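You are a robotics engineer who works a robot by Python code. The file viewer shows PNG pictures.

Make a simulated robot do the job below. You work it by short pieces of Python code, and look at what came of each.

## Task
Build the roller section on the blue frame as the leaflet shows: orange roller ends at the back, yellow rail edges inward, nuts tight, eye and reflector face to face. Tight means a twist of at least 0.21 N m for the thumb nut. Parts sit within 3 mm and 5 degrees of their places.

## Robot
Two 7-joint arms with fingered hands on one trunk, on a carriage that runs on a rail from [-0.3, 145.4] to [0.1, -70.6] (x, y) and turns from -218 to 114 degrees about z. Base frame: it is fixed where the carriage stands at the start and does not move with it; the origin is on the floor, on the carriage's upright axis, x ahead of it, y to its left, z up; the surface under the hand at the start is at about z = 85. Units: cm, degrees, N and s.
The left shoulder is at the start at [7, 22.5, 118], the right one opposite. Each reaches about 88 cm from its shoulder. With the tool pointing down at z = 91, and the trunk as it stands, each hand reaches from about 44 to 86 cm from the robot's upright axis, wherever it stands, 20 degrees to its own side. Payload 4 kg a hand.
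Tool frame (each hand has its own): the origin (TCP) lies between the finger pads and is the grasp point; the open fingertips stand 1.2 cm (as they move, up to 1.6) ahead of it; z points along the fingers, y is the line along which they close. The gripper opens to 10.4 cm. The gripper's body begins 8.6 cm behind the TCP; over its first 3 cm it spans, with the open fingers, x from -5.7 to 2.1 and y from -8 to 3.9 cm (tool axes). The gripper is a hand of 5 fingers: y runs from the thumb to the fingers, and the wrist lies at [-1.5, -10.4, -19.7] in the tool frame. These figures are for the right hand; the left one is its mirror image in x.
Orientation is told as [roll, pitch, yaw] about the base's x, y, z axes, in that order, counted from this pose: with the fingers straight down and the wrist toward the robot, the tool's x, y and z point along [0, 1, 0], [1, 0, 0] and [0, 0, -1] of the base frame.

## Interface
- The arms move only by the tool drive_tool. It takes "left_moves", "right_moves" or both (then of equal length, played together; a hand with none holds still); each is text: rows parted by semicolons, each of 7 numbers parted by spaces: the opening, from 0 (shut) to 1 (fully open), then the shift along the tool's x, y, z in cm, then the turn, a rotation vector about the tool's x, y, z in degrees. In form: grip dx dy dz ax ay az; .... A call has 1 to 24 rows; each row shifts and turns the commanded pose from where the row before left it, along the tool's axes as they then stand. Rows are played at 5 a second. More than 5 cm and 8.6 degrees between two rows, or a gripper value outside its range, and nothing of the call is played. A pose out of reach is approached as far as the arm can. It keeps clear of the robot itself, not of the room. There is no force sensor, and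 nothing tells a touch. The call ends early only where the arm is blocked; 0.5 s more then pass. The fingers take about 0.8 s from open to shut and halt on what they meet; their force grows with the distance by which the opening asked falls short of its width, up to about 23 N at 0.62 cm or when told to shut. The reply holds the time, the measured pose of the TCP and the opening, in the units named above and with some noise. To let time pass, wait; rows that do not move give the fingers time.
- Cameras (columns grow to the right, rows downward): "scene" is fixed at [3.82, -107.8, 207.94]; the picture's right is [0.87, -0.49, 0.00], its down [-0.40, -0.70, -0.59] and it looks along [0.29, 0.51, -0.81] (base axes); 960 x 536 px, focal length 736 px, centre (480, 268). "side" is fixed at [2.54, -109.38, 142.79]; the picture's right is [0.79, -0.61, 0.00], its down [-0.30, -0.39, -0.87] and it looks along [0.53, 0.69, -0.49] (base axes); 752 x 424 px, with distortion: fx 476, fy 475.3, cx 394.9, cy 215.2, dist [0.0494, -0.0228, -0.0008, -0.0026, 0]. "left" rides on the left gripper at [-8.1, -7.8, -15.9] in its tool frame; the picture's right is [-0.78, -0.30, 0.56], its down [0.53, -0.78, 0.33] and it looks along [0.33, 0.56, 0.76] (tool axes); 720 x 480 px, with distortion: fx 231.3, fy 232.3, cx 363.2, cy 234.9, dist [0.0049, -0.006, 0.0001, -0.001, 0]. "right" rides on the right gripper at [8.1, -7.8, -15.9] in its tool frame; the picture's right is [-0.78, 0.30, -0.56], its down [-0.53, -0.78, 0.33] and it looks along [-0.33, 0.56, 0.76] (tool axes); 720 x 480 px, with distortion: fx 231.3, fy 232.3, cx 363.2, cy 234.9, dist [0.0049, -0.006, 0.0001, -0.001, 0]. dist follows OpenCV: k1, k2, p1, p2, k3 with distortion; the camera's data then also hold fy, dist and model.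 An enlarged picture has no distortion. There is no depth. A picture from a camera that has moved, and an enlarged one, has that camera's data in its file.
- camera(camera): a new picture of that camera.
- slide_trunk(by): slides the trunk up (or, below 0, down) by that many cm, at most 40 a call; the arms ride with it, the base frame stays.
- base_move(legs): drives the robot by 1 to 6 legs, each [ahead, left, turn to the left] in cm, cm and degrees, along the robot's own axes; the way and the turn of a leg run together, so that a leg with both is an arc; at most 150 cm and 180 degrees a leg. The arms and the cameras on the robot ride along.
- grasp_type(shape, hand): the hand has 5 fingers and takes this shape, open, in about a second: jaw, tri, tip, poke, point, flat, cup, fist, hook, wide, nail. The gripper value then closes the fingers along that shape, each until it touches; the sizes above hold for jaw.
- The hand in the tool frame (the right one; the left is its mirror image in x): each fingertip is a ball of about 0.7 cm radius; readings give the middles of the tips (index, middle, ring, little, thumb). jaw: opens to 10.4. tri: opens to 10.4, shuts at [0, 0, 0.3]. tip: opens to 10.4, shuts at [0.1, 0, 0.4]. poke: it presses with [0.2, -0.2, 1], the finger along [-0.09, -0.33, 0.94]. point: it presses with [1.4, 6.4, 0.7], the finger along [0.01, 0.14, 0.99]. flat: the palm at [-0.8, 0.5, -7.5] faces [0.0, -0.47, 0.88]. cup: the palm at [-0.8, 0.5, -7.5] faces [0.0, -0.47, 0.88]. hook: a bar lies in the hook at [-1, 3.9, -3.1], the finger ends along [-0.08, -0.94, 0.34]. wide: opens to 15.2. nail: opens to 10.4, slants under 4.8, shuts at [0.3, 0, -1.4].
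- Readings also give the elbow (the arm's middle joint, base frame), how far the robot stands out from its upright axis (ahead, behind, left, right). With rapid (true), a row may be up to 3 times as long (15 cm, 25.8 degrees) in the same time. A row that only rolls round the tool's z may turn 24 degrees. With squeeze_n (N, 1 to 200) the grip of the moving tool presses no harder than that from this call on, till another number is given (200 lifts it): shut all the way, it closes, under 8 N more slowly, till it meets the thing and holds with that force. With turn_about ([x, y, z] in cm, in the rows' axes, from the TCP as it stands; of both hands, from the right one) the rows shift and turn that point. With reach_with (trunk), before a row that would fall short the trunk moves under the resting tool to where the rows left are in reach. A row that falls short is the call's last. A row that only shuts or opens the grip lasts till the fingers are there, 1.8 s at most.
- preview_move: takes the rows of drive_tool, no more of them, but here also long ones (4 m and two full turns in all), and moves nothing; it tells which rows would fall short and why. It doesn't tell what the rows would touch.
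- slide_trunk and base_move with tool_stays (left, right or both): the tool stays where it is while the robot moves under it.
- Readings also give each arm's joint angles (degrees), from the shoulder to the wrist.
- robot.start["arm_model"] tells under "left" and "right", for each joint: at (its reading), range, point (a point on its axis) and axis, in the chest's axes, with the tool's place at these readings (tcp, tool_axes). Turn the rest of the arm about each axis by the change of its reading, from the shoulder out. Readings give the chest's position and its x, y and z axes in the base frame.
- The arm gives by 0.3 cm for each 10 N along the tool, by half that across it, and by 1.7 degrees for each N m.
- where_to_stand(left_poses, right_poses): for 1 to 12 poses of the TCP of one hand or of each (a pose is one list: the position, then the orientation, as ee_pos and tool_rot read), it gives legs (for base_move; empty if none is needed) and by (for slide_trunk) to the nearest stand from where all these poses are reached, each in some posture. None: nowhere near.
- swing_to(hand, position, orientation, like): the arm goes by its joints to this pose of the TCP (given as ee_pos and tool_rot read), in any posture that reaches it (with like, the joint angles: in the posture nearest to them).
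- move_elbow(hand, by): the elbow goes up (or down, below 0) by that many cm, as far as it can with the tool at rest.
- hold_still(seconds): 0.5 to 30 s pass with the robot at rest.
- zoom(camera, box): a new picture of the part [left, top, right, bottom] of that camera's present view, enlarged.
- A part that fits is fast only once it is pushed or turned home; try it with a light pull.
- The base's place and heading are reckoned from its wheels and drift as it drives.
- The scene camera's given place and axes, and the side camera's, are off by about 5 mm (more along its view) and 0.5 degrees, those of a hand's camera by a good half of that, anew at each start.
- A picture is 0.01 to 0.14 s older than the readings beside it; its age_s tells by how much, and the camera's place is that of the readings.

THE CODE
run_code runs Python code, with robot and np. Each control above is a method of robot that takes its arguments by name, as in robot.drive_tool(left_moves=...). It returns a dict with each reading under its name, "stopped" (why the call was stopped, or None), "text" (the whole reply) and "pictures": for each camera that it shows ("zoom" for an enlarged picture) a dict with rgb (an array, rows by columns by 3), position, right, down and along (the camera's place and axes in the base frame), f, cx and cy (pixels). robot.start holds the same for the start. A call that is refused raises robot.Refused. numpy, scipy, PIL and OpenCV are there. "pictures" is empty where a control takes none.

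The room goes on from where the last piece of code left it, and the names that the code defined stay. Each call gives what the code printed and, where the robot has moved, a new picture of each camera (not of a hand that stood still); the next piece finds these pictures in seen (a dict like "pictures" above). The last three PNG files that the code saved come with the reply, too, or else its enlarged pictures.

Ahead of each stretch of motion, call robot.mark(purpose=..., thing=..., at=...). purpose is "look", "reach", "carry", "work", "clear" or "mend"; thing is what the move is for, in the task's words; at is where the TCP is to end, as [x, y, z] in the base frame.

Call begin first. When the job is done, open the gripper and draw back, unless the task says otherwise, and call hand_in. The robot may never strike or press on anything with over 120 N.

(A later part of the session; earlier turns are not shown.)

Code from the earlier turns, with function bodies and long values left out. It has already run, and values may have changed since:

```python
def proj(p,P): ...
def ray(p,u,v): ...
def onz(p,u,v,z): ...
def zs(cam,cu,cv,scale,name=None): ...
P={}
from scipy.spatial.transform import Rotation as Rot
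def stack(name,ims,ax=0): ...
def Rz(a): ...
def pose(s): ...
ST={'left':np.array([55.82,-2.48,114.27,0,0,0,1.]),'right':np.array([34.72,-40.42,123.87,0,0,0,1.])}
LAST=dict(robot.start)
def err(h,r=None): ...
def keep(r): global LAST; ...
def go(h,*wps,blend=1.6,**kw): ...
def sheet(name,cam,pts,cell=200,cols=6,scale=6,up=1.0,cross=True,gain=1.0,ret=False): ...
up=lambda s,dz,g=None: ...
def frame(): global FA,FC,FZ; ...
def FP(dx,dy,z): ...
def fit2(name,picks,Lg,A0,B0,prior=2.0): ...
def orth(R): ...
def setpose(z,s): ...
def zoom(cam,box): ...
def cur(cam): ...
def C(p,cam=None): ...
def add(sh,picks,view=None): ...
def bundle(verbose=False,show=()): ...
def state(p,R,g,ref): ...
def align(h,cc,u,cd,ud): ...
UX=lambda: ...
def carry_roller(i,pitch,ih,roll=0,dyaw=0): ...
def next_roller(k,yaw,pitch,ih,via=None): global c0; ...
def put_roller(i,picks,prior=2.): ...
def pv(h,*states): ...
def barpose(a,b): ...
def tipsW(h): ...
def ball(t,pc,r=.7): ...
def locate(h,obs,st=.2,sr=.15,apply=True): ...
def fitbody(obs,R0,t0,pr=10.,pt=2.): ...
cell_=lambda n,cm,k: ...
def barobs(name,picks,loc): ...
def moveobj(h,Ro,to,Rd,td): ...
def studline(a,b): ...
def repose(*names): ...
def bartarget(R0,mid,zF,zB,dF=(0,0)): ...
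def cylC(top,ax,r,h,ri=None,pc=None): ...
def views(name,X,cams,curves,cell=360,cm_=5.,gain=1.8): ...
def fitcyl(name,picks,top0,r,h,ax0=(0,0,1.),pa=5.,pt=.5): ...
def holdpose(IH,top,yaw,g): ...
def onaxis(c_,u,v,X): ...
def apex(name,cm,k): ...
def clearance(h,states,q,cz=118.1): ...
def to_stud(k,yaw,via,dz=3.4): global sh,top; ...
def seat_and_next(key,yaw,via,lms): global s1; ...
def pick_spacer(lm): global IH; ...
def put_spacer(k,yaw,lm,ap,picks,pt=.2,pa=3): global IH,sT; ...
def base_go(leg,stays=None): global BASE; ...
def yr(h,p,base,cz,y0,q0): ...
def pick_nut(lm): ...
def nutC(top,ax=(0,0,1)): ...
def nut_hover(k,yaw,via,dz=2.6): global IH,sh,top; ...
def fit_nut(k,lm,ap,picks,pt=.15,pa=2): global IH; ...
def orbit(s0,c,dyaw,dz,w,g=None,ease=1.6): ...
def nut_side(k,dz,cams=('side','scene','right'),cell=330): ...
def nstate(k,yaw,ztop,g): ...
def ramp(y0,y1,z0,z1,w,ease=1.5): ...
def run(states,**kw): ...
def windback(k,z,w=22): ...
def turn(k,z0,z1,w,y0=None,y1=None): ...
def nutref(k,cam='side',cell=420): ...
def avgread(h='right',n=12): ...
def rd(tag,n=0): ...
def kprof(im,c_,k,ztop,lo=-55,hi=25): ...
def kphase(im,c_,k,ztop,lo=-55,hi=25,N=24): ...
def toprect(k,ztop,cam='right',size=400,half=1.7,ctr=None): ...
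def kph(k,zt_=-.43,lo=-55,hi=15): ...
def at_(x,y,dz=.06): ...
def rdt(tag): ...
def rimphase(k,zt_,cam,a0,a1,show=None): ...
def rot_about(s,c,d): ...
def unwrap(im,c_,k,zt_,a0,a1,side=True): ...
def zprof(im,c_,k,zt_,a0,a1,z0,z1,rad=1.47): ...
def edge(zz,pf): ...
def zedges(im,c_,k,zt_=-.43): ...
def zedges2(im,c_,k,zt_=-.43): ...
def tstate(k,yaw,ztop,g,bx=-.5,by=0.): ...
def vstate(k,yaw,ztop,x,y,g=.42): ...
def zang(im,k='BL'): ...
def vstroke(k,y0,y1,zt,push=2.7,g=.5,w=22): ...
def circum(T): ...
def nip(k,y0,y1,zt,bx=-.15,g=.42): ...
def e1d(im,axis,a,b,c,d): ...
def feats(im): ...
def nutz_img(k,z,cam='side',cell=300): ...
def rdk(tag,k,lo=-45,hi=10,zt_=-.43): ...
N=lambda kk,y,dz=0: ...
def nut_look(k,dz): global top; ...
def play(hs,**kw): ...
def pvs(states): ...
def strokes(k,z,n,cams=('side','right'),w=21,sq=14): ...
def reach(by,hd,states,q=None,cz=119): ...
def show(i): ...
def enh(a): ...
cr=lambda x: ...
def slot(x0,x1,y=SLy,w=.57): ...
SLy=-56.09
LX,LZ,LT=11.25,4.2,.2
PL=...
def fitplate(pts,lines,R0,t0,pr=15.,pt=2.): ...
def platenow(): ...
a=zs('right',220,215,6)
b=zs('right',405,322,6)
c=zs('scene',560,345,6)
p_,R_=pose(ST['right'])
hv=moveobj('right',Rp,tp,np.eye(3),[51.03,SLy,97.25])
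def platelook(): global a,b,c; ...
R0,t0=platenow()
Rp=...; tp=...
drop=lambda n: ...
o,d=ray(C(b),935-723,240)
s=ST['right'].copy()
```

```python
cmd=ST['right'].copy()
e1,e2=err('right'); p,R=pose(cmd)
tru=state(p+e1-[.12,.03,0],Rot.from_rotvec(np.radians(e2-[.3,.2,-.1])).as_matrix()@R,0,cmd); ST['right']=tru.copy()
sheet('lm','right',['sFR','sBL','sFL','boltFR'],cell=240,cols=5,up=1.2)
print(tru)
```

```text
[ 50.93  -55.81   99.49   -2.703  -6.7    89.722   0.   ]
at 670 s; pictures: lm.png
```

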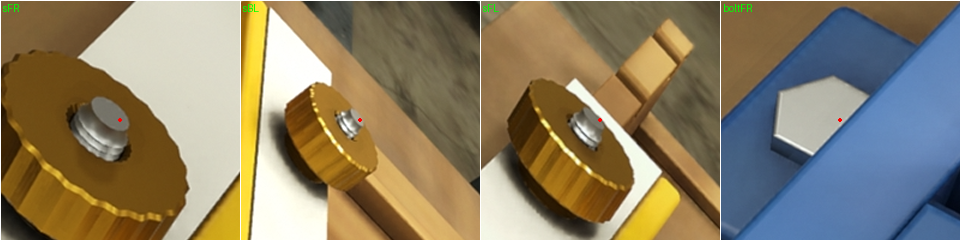

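```python
x=locate('right',[('lm',{'sFR':(109,112),'sBL':(356,115),'sFL':(593,116)})],st=.2,sr=.25)
setpose(a,ST['right']); setpose(b,ST['right'])
R0,t0=platenow()
Rp,tp=fitplate([(a,'FB',342,335),(b,'BB',1084-723,286),(c,'FT',193,265),(c,'FTf',187,255),(c,'FB',191,421)],
 [(a,'FT','BT',720,122),(a,'FB','FT',507,0),(a,'FB','BB',590,482),(b,'BB','BT',1436-723,222),(b,'FB','BB',0,74),(b,'FTf','BTf',1317-723,89),(c,'FB','BB',450,304),(c,'FTf','BTf',465,133)],R0,t0)
print({n:(Rp@np.array(PL[n])+tp).round(2) for n in ['FB','BB','FT','BT']})
p_,R_=pose(ST['right']); print('tips in plate frame',[(Rp.T@(p_+R_@np.array(t)-tp)).round(2) for t in np.array(LAST['right_fingertips'])[[0,1,4]]])
print('near block front',onz(C(a),287,352,FZ).round(2),onz(C(a),389,404,FZ).round(2))
print(ST['right'],cmd)
```

```text
locate right [ 0.18 -0.03  0.01  0.04  0.12 -0.  ] res [ 0.  0. -0.  0. -0. -0.]
plate t [ 51.2  -56.12  96.94] rot [-3.18 -0.45 -2.86] sd [0.01 0.02 0.03 0.15 0.13 0.11] res [ 1. -1. -2.  1.  2.  0.  1. -0.  3.  0. -1.  1.  1. -0.  0.  4. -2.  0.]
{'FB': array([ 39.98, -56.  ,  92.65]), 'BB': array([ 62.46, -57.11,  92.86]), 'FT': array([ 39.93, -55.53, 101.04]), 'BT': array([ 62.4 , -56.65, 101.25])}
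tips in plate frame [array([-0.75,  0.63,  2.31]), array([0.88, 0.63, 2.38]), array([ 0.03, -0.7 ,  2.31])]
near block front [ 39.57 -56.54  92.5 ] [ 40.99 -56.51  92.5 ]
[ 51.107 -55.841  99.495  -2.577  -6.742  89.704   0.   ] [ 51.031 -55.888  98.31   -2.047  -6.417  89.817   0.   ]
at 670 s; pictures: none, as the robot has not moved
```

```python
print('FB right',onz(C(a),342,335,FZ).round(2),'scene',onz(C(c),191,421,FZ).round(2),'BB',onz(C(b),361,286,FZ).round(2))
print('far block front corner: right',onz(C(a),312,316,FZ).round(2),'scene',onz(C(c),176,424,FZ).round(2))
print('near block scene',onz(C(c),191,443,FZ).round(2),'right',onz(C(a),287,352,FZ).round(2))
print('back near block outer corner',onz(C(b),1070-723,345,FZ).round(2),onz(C(b),1020-723,315,FZ).round(2),'wall outer end',onz(C(b),1110-723,366,FZ).round(2))
print('pin scene',onz(C(c),107,293,93.57).round(2),P['pF'])
def tri2(obs):
    A=np.zeros((3,3));B=np.zeros(3)
    for c_,u,v in obs:
        o,d=ray(C(c_),u,v); d=d/np.linalg.norm(d); M=np.eye(3)-np.outer(d,d); A+=M; B+=M@o
    return np.linalg.solve(A,B)
print('FB tri',tri2([(a,342,335),(c,191,421)]).round(2),'near corner tri',tri2([(a,287,352),(c,191,443)]).round(2))
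```

```text
FB right [ 39.96 -55.95  92.5 ] scene [ 39.96 -55.88  92.5 ] BB [ 62.86 -56.93  92.5 ]
far block front corner: right [ 39.51 -55.91  92.5 ] scene [ 39.52 -55.75  92.5 ]
near block scene [ 39.58 -56.51  92.5 ] right [ 39.57 -56.54  92.5 ]
back near block outer corner [ 62.67 -58.08  92.5 ] [ 61.29 -58.    92.5 ] wall outer end [ 63.8 -58.1  92.5]
pin scene [ 39.65 -51.39  93.57] [ 39.63  -51.404  93.571]
FB tri [ 39.96 -55.91  92.49] near corner tri [ 39.57 -56.53  92.52]
at 670 s; pictures: none, as the robot has not moved
```

```python
LX,LZ=11.31,4.27
PL=dict(FT=[-LX,-LT,LZ],FTf=[-LX,LT,LZ],FB=[-LX,-LT,-LZ],FBf=[-LX,LT,-LZ],BB=[LX,-LT,-LZ],BT=[LX,-LT,LZ],BTf=[LX,LT,LZ],BBf=[LX,LT,-LZ])
Rp,tp=fitplate([(a,'FB',342,335),(b,'BB',1084-723,286),(c,'FT',193,265),(c,'FTf',187,255),(c,'FB',191,421)],
 [(a,'FT','BT',720,122),(a,'FB','FT',507,0),(a,'FB','BB',590,482),(b,'BB','BT',1436-723,222),(b,'FB','BB',0,74),(b,'FTf','BTf',1317-723,89),(c,'FB','BB',450,304),(c,'FTf','BTf',465,133)],Rp,tp)
print({n:(Rp@np.array(PL[n])+tp).round(2) for n in ['FB','BB','FT','BT']})
p_,R_=pose(ST['right']); IHp=(R_.T@Rp,R_.T@(tp-p_))
Rd=Rot.from_euler('y',-3.3,degrees=True).as_matrix()
hv=moveobj('right',Rp,tp,Rd,np.array([39.79,-56.35,92.85])-Rd@PL['FB']); print(hv)
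lift=ST['right'].copy(); lift[2]+=.45
ST['right']=cmd.copy()
robot.mark(purpose='mend',thing='red end plate',at=[float(v) for v in hv[:3]])
go('right',(lift,1),(hv,.6,2.))
print(LAST['right_fingertips'])
sheet('lm','right',['sFR','sBL','sFL','boltFR'],cell=240,cols=5,up=1.2)
platelook()
```

```text
plate t [ 51.26 -56.08  96.86] rot [-2.84 -0.47 -2.82] sd [0.01 0.02 0.03 0.15 0.13 0.1 ] res [ 2.  1. -3.  0.  1. -0.  1. -1.  2.  1. -1.  1.  0. -2.  0.  5. -2.  1.]
{'FB': array([ 39.98, -55.94,  92.5 ]), 'BB': array([ 62.57, -57.04,  92.71]), 'FT': array([ 39.92, -55.51, 101.03]), 'BT': array([ 62.51, -56.62, 101.24])}
[ 50.547 -56.052 100.398  -5.499  -9.436  93.016   0.   ]
right [50.63, -56.24, 100.49] [-5.6, -9.9, 92.9] err [ 0.08 -0.19  0.09] [ 0.5 -0.1 -0.1] gap 0.01 q [ 102   52 -105  104  131  -48  -60] t 671.3 cz 117.89
[[0.66, 0.47, 0.32], [-1.09, 0.53, 0.33], [-2.54, -0.44, -6.56], [-3.74, -0.54, -7.02], [-0.07, -0.87, 0.11]]
a {'FT': array([503.,  -9.]), 'FTf': array([525., -29.]), 'FB': array([330., 349.]), 'BB': array([1439., 1007.])}
b {'FT': array([-573., -772.]), 'FTf': array([-551., -792.]), 'FB': array([-745., -415.]), 'BB': array([360., 241.])}
c {'FT': array([191., 290.]), 'FTf': array([184., 280.]), 'FB': array([195., 430.]), 'BB': array([824.,  93.])}
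at 671 s; pictures: scene, right, side, lm.png, z1.png, z2.png
```

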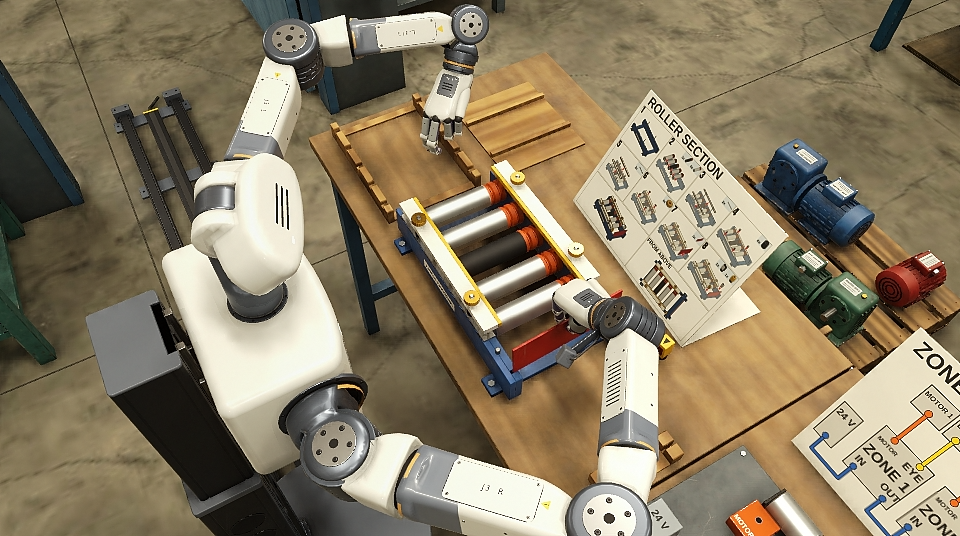

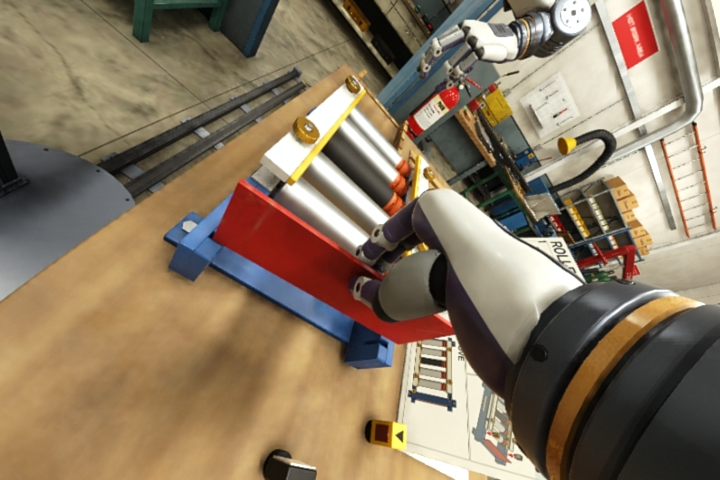

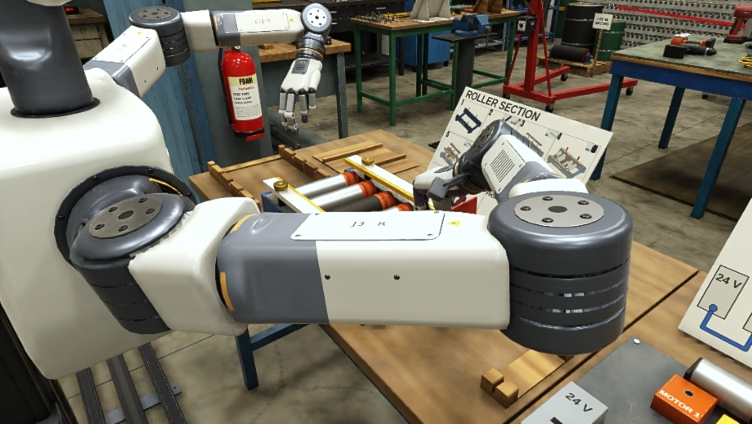

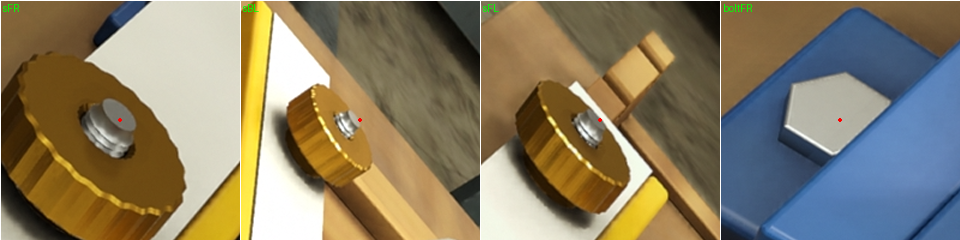

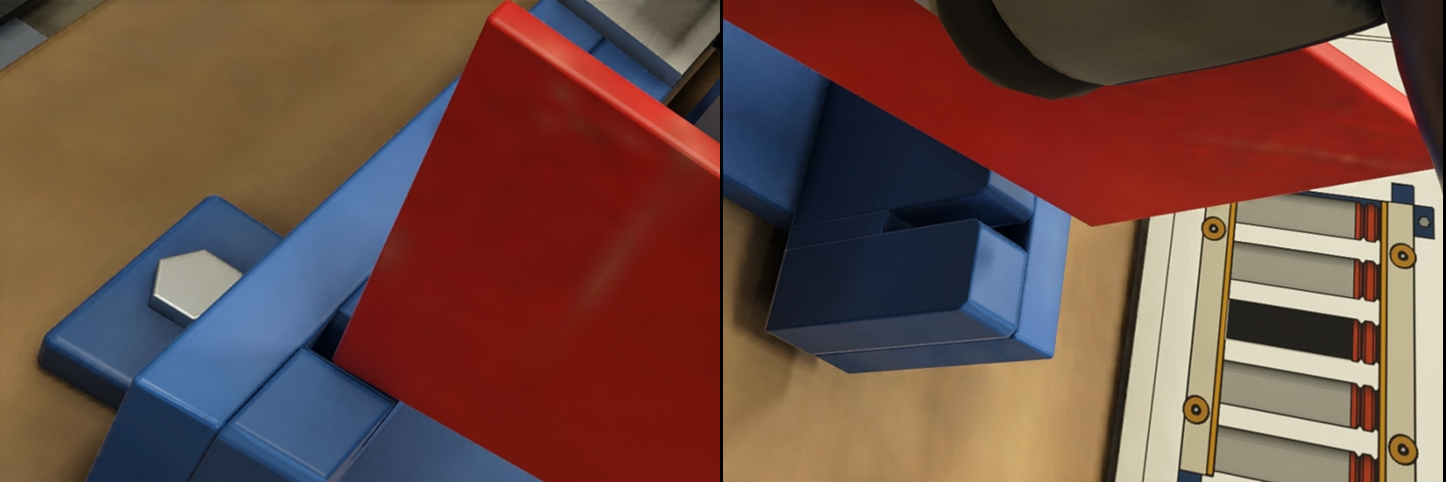

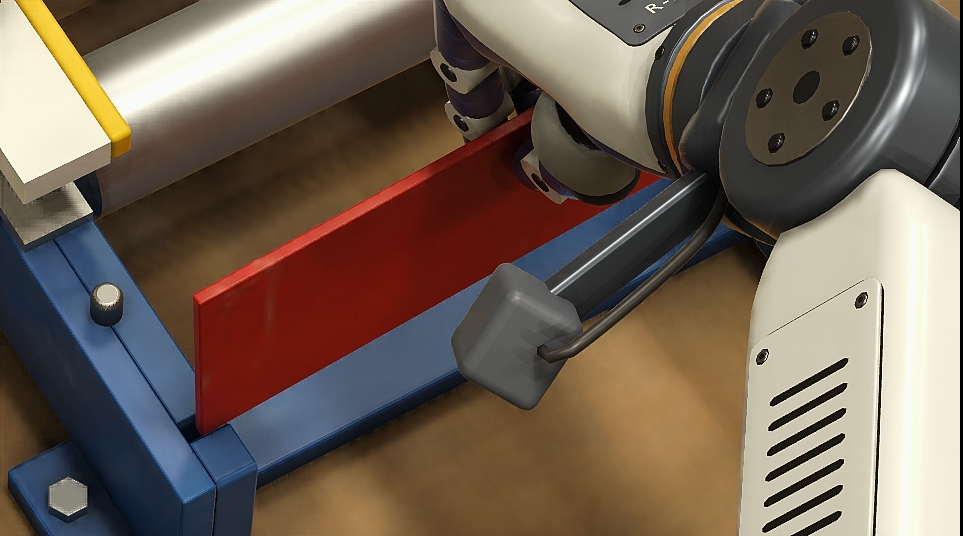

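```python
x=locate('right',[('lm',{'sFR':(119,114),'sBL':(355,117),'sFL':(594,118)})],st=.2,sr=.25)
setpose(a,ST['right']); setpose(b,ST['right'])
R0,t0=platenow()
Rp,tp=fitplate([(a,'FT',490,21),(a,'FB',332,360),(b,'BB',1092-723,226),(c,'FT',199,305),(c,'FTf',193,295),(c,'FB',202,437)],
 [(a,'FT','BT',720,176),(a,'FB','BB',543,482),(b,'BB','BT',1433-723,168),(b,'FB','BB',0,20),(b,'FTf','BTf',1328-723,43),(c,'FB','BB',458,295),(c,'FTf','BTf',465,147)],R0,t0)
print({n:(Rp@np.array(PL[n])+tp).round(2) for n in ['FB','BB','FT','BT']})
print('FB tri',tri2([(a,332,360),(c,202,437)]).round(2),'near corner tri',tri2([(a,302,347),(c,191,443)]).round(2),onz(C(a),302,347,FZ).round(2),onz(C(a),398,400,FZ).round(2))
print('back: near blk',onz(C(b),975-723,219,FZ).round(2),onz(C(b),1028-723,249,FZ).round(2),'far blk',onz(C(b),990-723,186,FZ).round(2),onz(C(b),1033-723,212,FZ).round(2))
```

```text
locate right [ 0.04 -0.11 -0.05  0.23 -0.02 -0.12] res [-1.  0. -0. -0.  1. -0.]
plate t [ 50.97 -56.21  97.62] rot [ 1.47 -3.79  0.98] sd [0.01 0.02 0.03 0.14 0.13 0.11] res [-2. -2.  1.  3. -3. -0.  2. -2.  0. -3. -0. -2. -1. -0. -2.  1.  2.  4.  4.]
{'FB': array([ 39.97, -56.48,  92.61]), 'BB': array([ 62.54, -56.11,  94.11]), 'FT': array([ 39.41, -56.7 , 101.13]), 'BT': array([ 61.98, -56.33, 102.62])}
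FB tri [ 39.93 -56.51  92.65] near corner tri [ 39.54 -56.55  92.64] [ 39.53 -56.46  92.5 ] [ 40.94 -56.37  92.5 ]
back: near blk [ 60.97 -56.46  92.5 ] [ 62.55 -56.4   92.5 ] far blk [ 61.22 -55.68  92.5 ] [ 62.54 -55.66  92.5 ]
at 671 s; pictures: none, as the robot has not moved
```

```python
p_,R_=pose(ST['right']); IHp=(R_.T@Rp,R_.T@(tp-p_))
Rd=Rot.from_euler('y',-3.8,degrees=True).as_matrix()
h1=moveobj('right',Rp,tp,Rd,np.array([39.84,-56.30,92.66])-Rd@PL['FB']); h2=up(h1,-.85); print(h1)
go('right',(h1,.25,1.),(h2,.4),blend=1.)
print(LAST['right_fingertips'])
sheet('lm','right',['sFR','sBL','sFL','boltFR'],cell=240,cols=5,up=1.2)
platelook()
```

```text
[ 50.462 -55.978 100.392  -5.484  -8.224  91.864   0.   ]
right [50.55, -55.82, 99.64] [-5.4, -8.4, 91.8] err [0.09 0.16 0.1 ] [ 0.2  0.1 -0.1] gap 0.01 q [ 102   52 -107  105  129  -46  -57] t 672.7 cz 117.89
[[0.69, 0.24, 0.37], [-0.6, 0.61, 0.45], [-2.54, -0.44, -6.56], [-3.74, -0.54, -7.02], [-0.28, -0.8, 0.18]]
a {'FT': array([485.,   5.]), 'FTf': array([507., -17.]), 'FB': array([330., 349.]), 'BB': array([1442.,  977.])}
b {'FT': array([-594., -728.]), 'FTf': array([-572., -749.]), 'FB': array([-749., -385.]), 'BB': array([360., 241.])}
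c {'FT': array([188., 308.]), 'FTf': array([181., 298.]), 'FB': array([194., 445.]), 'BB': array([820., 106.])}
at 673 s; pictures: scene, right, side, lm.png, z1.png, z2.png
```

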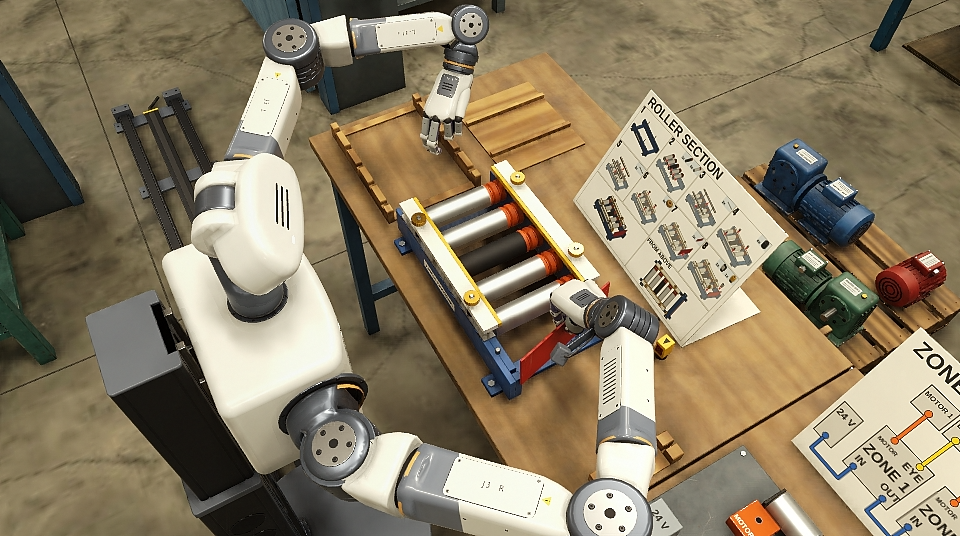

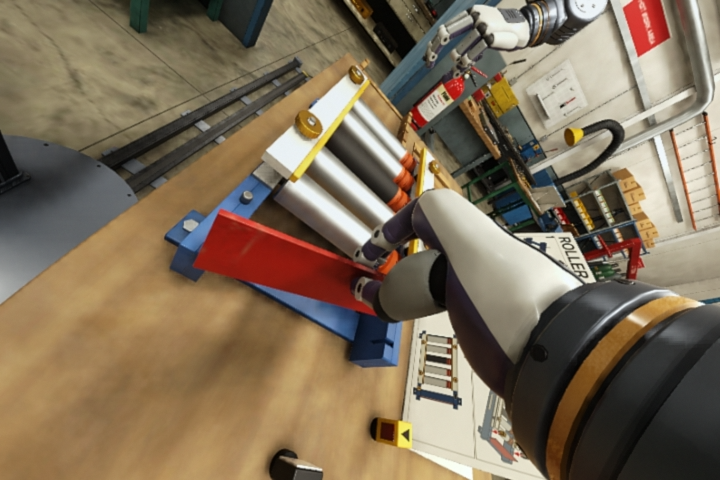

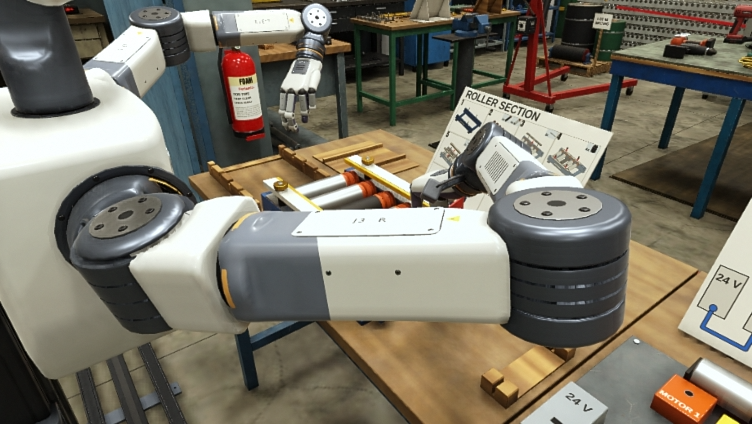

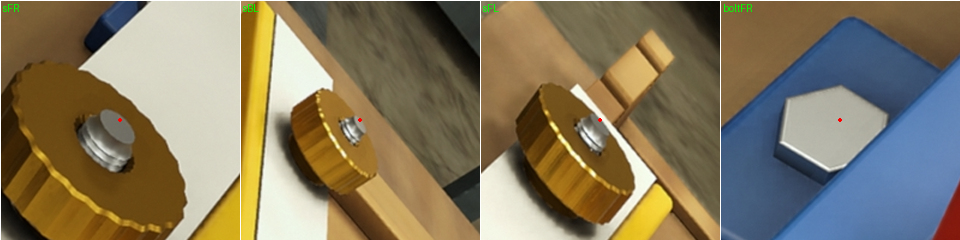

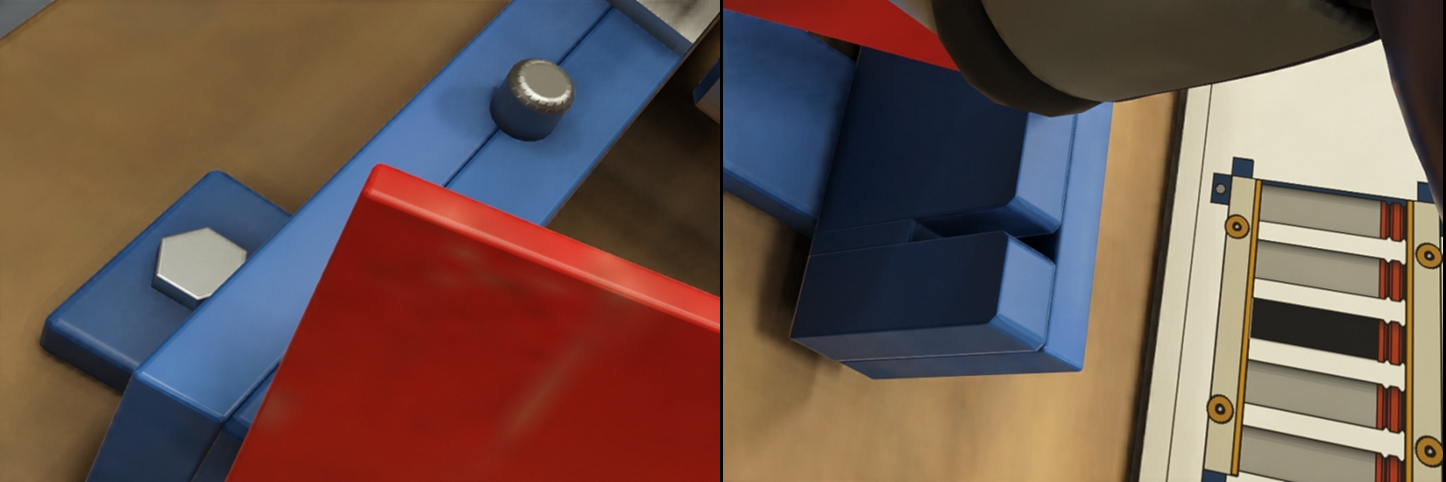

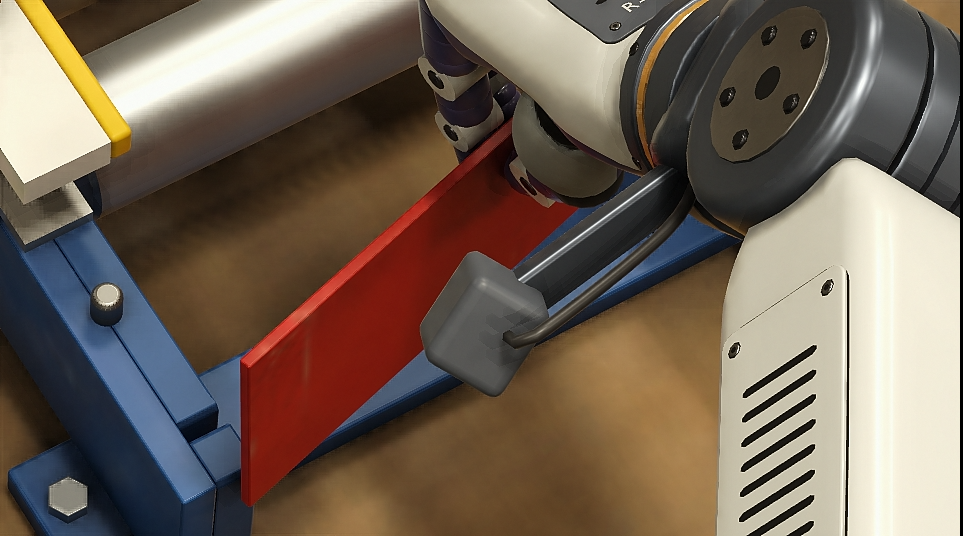

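```python
x=locate('right',[('lm',{'sFR':(118,125),'sBL':(362,124),'sFL':(599,125),'boltFR':(834,127)})],st=.2,sr=.25)
setpose(a,ST['right']); setpose(b,ST['right'])
R0,t0=platenow(); R0=Rz(14)@R0
Rp,tp=fitplate([(a,'FT',368,193),(a,'FTf',379,162),(c,'FT',247,370),(c,'FTf',241,360),(c,'FB',248,507)],
 [(a,'FT','BT',720,331),(a,'FB','FT',225,482),(b,'FB','BB',0,7),(b,'FB','BB',235,70),(c,'FB','BB',420,352),(c,'FB','BB',575,212),(c,'FTf','BTf',460,162)],R0,t0)
print({n:(Rp@np.array(PL[n])+tp).round(2) for n in ['FB','BB','FT','BT']})
p_,R_=pose(ST['right']); print('tips in plate frame',[(Rp.T@(p_+R_@np.array(t)-tp)).round(2) for t in np.array(LAST['right_fingertips'])[[0,1,4]]])
IHp=(R_.T@Rp,R_.T@(tp-p_))
print(moveobj('right',Rp,tp,np.eye(3),[51.03,-56.13,98]))
```

```text
locate right [ 0.01  0.15 -0.02  0.06  0.1   0.1 ] res [-1. -0. -1.  0.  1. -0.  1.  0.]
plate t [ 50.81 -55.87  96.62] rot [-1.06 -2.27 14.45] sd [0.01 0.05 0.1  0.35 0.19 0.18] res [-3.  1.  2. -1.  2. -3. -2. -2. -0.  1. -1. -0. -0.  0.  0.  1.  1.]
{'FB': array([ 40.1 , -58.95,  91.94]), 'BB': array([ 61.98, -53.29,  92.77]), 'FT': array([ 39.74, -58.83, 100.47]), 'BT': array([ 61.63, -53.18, 101.31])}
tips in plate frame [array([-0.8 ,  0.49,  2.55]), array([0.54, 0.57, 2.6 ]), array([-0.1 , -0.76,  2.62])]
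[ 50.815 -56.078 100.913  -2.999  -9.124  77.139   0.   ]
at 673 s; pictures: none, as the robot has not moved
```

```python
s=ST['right'].copy()
go('right',(up(s,2.1),.6),squeeze_n=10)
print(LAST['right_fingertips'])
def platelook2():
    global a,b,c
    R0,t0=platenow(); pr=C(cur('right'))
    a=zs('right',*(proj(pr,R0@PL['FB']+t0)+[8,-22]),5); b=zs('right',390,315,5); c=zs('scene',560,335,5)
    stack('z1',[a['rgb'],b['rgb']],1); stack('z2',[c['rgb']],1)
    for nm,z in zip('abc',(a,b,c)): print(nm,{n:proj(C(z),R0@PL[n]+t0).round() for n in ['FT','FTf','FB','BB']})
sheet('lm','right',['sFR','sBL','sFL','boltFR','pF'],cell=240,cols=5,up=1.2)
platelook2()
```

```text
right [50.49, -55.94, 101.77] [-5.5, -8.4, 91.8] err [ 0.02 -0.11  0.15] [ 0.1 -0.1 -0.2] gap 0.01 q [ 104   52 -106  105  130  -48  -56] t 674.3 cz 118.22
[[0.82, 0.41, 0.41], [-0.75, 0.53, 0.4], [-2.54, -0.44, -6.56], [-3.74, -0.54, -7.02], [-0.11, -0.98, 0.33]]
a {'FT': array([449.,  87.]), 'FTf': array([463.,  59.]), 'FB': array([321., 350.]), 'BB': array([1334.,  619.])}
b {'FT': array([-497., -262.]), 'FTf': array([-483., -290.]), 'FB': array([-625.,    1.]), 'BB': array([386., 270.])}
c {'FT': array([290., 369.]), 'FTf': array([282., 362.]), 'FB': array([289., 490.]), 'BB': array([713., 106.])}
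at 674 s; pictures: scene, right, side, lm.png, z1.png, z2.png
```

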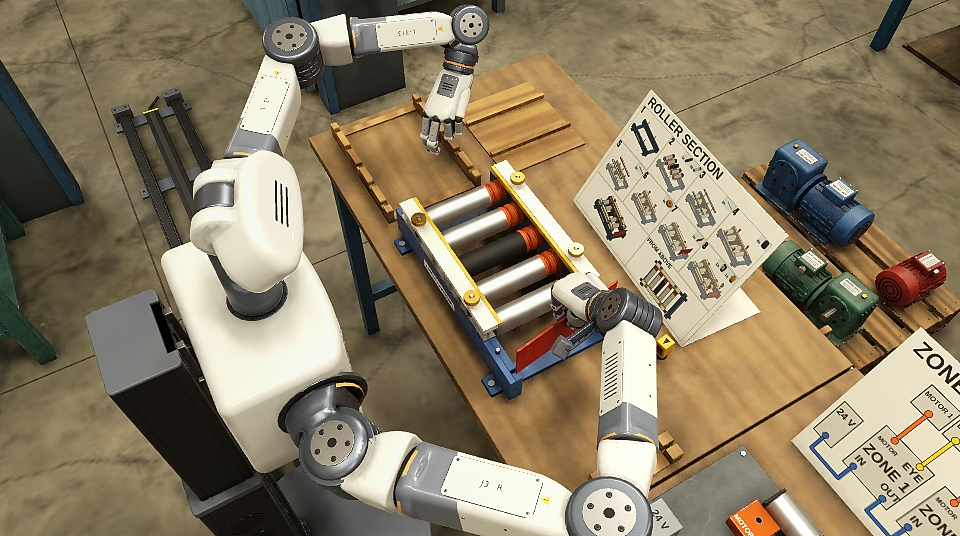

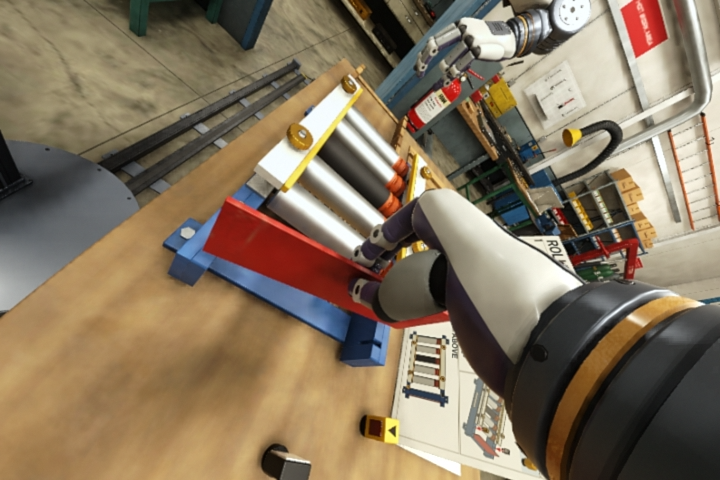

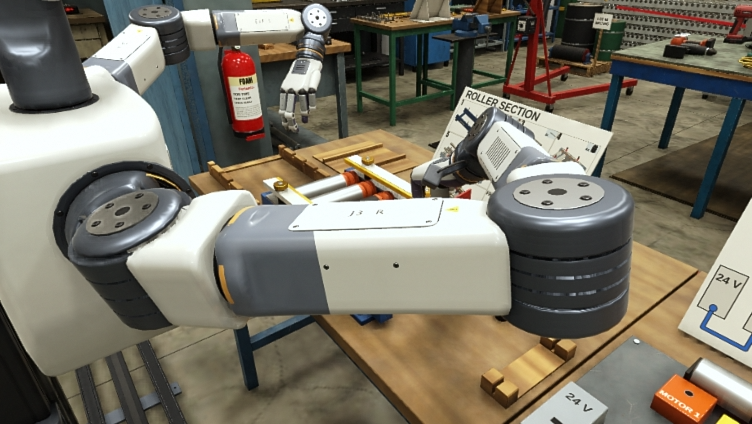

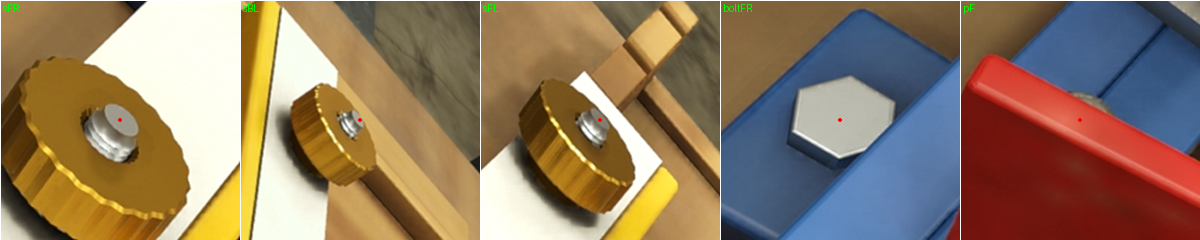

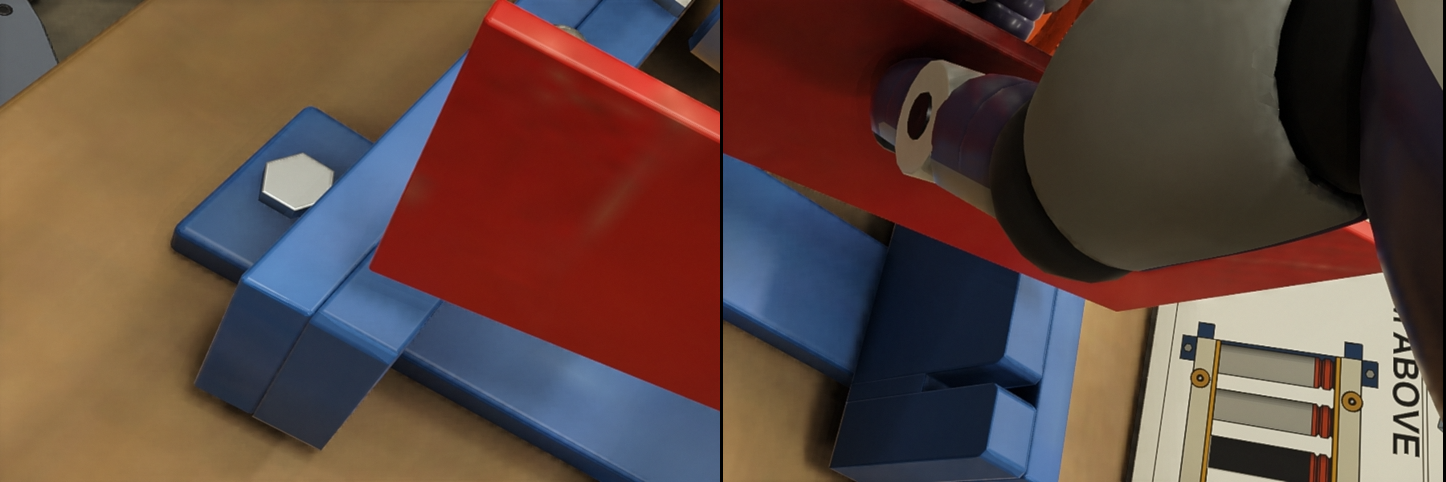

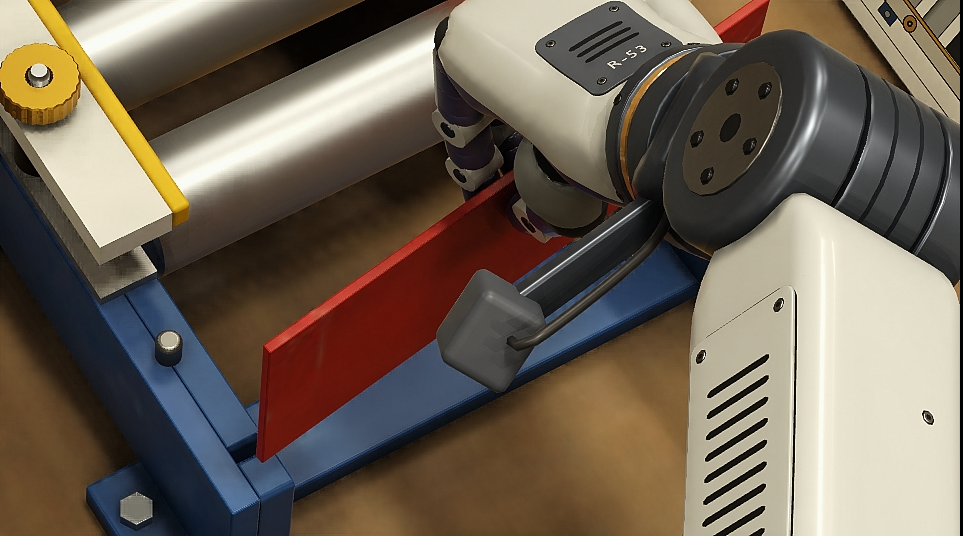

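```python
x=locate('right',[('lm',{'sFR':(121,120),'sBL':(358,117),'sFL':(599,117),'boltFR':(844,116)})],st=.2,sr=.25)
setpose(a,ST['right']); setpose(b,ST['right'])
R0,t0=platenow(); R0=Rz(-6)@R0
Rp,tp=fitplate([(a,'FT',485,19),(a,'FB',370,269),(b,'BB',1116-723,311),(c,'FT',269,354),(c,'FTf',263,346),(c,'FB',263,463)],
 [(a,'FT','BT',720,141),(a,'FB','BB',720,410),(b,'FB','BB',0,155),(b,'BB','BT',1382-723,272),(c,'FB','BB',436,338),(c,'FTf','BTf',465,203),(c,'FTf','BTf',716,28)],R0,t0)
print({n:(Rp@np.array(PL[n])+tp).round(2) for n in ['FB','BB','FT','BT']})
p_,R_=pose(ST['right']); print('tips in plate frame',[(Rp.T@(p_+R_@np.array(t)-tp)).round(2) for t in np.array(LAST['right_fingertips'])[[0,1,4]]])
IHp=(R_.T@Rp,R_.T@(tp-p_))
Rd=Rot.from_euler('y',-2.5,degrees=True).as_matrix()
h1=moveobj('right',Rp,tp,Rd,np.array([39.80,-56.31,92.9])-Rd@PL['FB']); print(h1)
robot.mark(purpose='carry',thing='red end plate',at=[float(h1[0]),float(h1[1]),97.0])
go('right',(up(h1,.5),.6,2.),(h1,.4))
print(LAST['right_fingertips'])
sheet('lm','right',['sFR','sBL','sFL','boltFR'],cell=240,cols=5,up=1.2)
platelook()
```

```text
locate right [-0.02 -0.1   0.07 -0.08 -0.08 -0.11] res [-0. -1.  0.  0.  0.  0.  0.  1.]
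plate t [ 50.81 -55.99  98.88] rot [ 2.43 -2.48  8.  ] sd [0.01 0.02 0.05 0.14 0.15 0.1 ] res [-1.  1.  0.  1. -1.  0.  1. -2. -1. -3. -1. -1.  0. -1.  2. -1.  0.  2.  3.]
{'FB': array([ 39.82, -57.56,  94.09]), 'BB': array([ 62.2 , -54.44,  95.13]), 'FT': array([ 39.48, -57.95, 102.61]), 'BT': array([ 61.86, -54.82, 103.65])}
tips in plate frame [array([-0.97,  0.76,  2.41]), array([0.6 , 0.69, 2.52]), array([-0.2 , -0.73,  2.4 ])]
[ 50.566 -55.893 100.468  -5.555  -5.951  83.809   0.   ]
right [50.72, -55.83, 100.51] [-5.7, -6.3, 84.0] err [0.15 0.06 0.04] [ 0.3 -0.2  0.2] gap 0.01 q [ 107   52 -110  109  121  -41  -43] t 676.2 cz 118.22
[[0.82, 0.41, 0.41], [-0.75, 0.53, 0.4], [-2.54, -0.44, -6.56], [-3.74, -0.54, -7.02], [-0.07, -1.04, 0.24]]
a {'FT': array([467.,  48.]), 'FTf': array([488.,  18.]), 'FB': array([331., 349.]), 'BB': array([1495.,  818.])}
b {'FT': array([-666., -528.]), 'FTf': array([-646., -557.]), 'FB': array([-802., -228.]), 'BB': array([360., 241.])}
c {'FT': array([194., 286.]), 'FTf': array([187., 276.]), 'FB': array([194., 428.]), 'BB': array([823.,  96.])}
at 676 s; pictures: scene, right, side, lm.png, z1.png, z2.png
```

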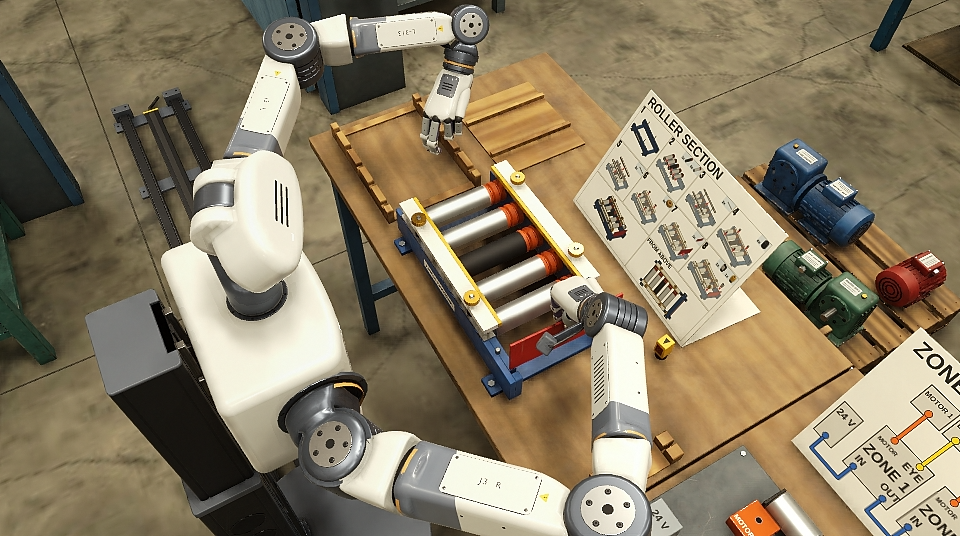

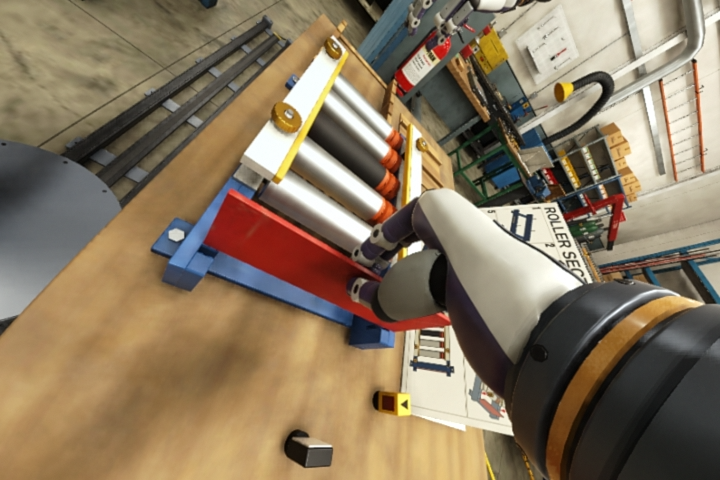

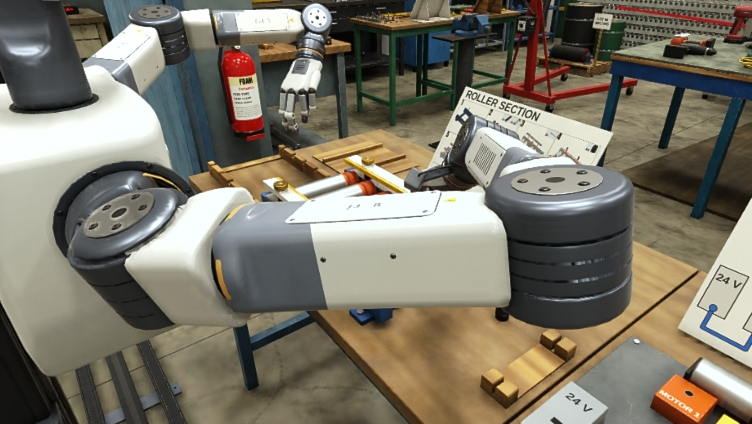

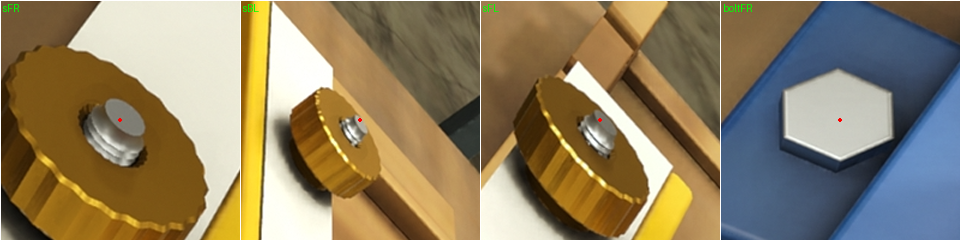

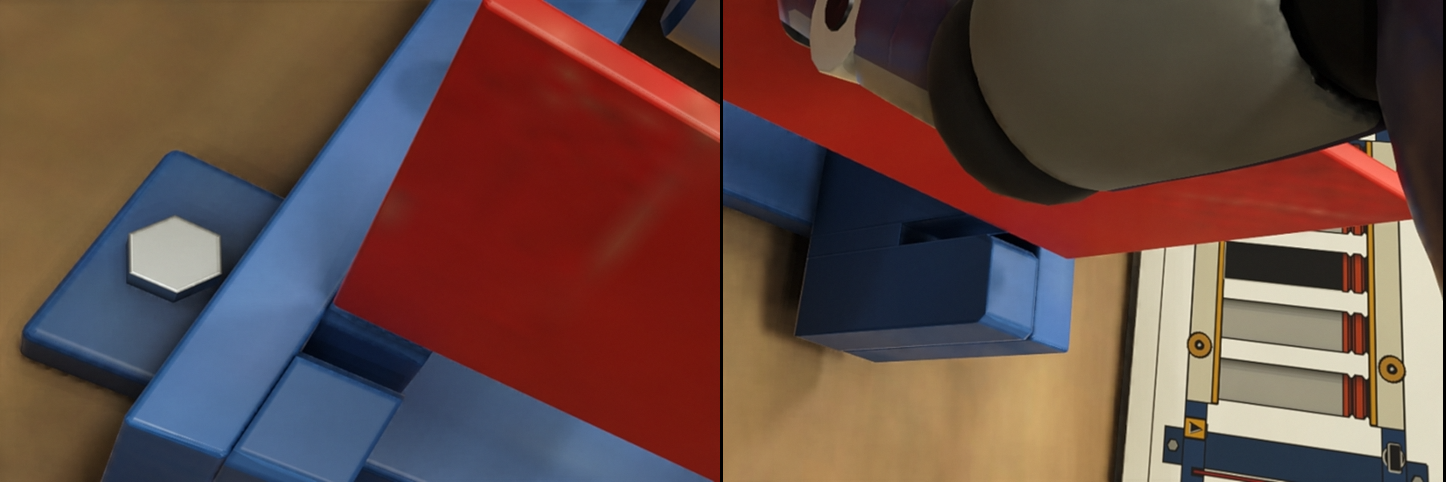

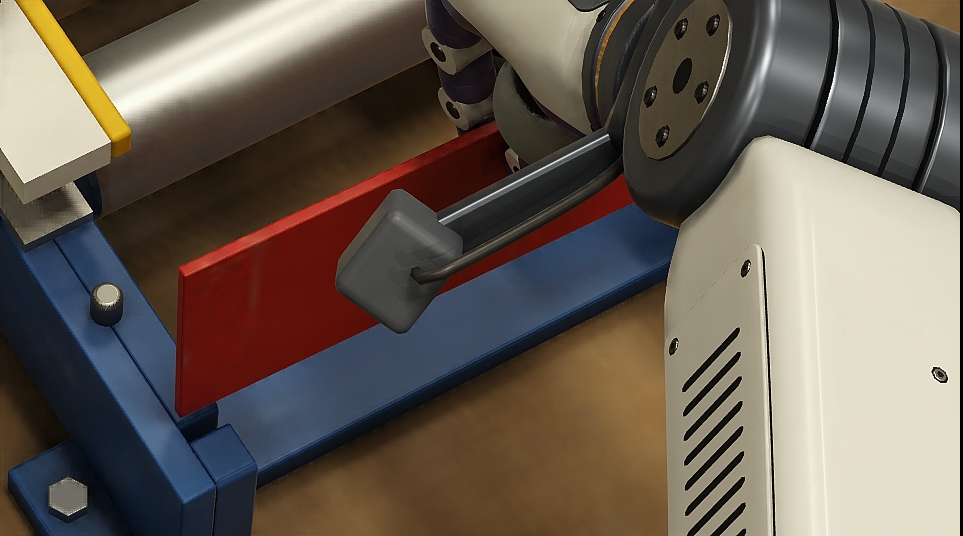

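```python
def corner():
    z=zs('right',215,228,6); im=z['rgb'].astype(int); m=(im[...,0]>im[...,1]+50)&(im[...,0]>im[...,2]+50)&(im[...,1]<70)
    ys,xs=np.nonzero(m); j=np.argmin(xs-.3*ys); return xs[j],ys[j]
print(corner())
for i in range(3):
    keep(robot.hold_still(seconds=2.0)); print(corner(),LAST['right_fingertips'][:2],LAST['right_fingertips'][4])
```

```text
(np.int64(289), np.int64(330))
(np.int64(315), np.int64(308)) [[1.0, 0.44, 0.41], [-0.75, 0.53, 0.4]] [0.09, -0.92, 0.25]
(np.int64(316), np.int64(309)) [[1.0, 0.44, 0.41], [-0.75, 0.53, 0.4]] [0.09, -0.92, 0.25]
(np.int64(315), np.int64(308)) [[1.0, 0.44, 0.41], [-0.75, 0.53, 0.4]] [0.09, -0.92, 0.25]
at 682 s; pictures: scene, side, 2410_zoom.png, 2412_zoom.png, 2414_zoom.png
```

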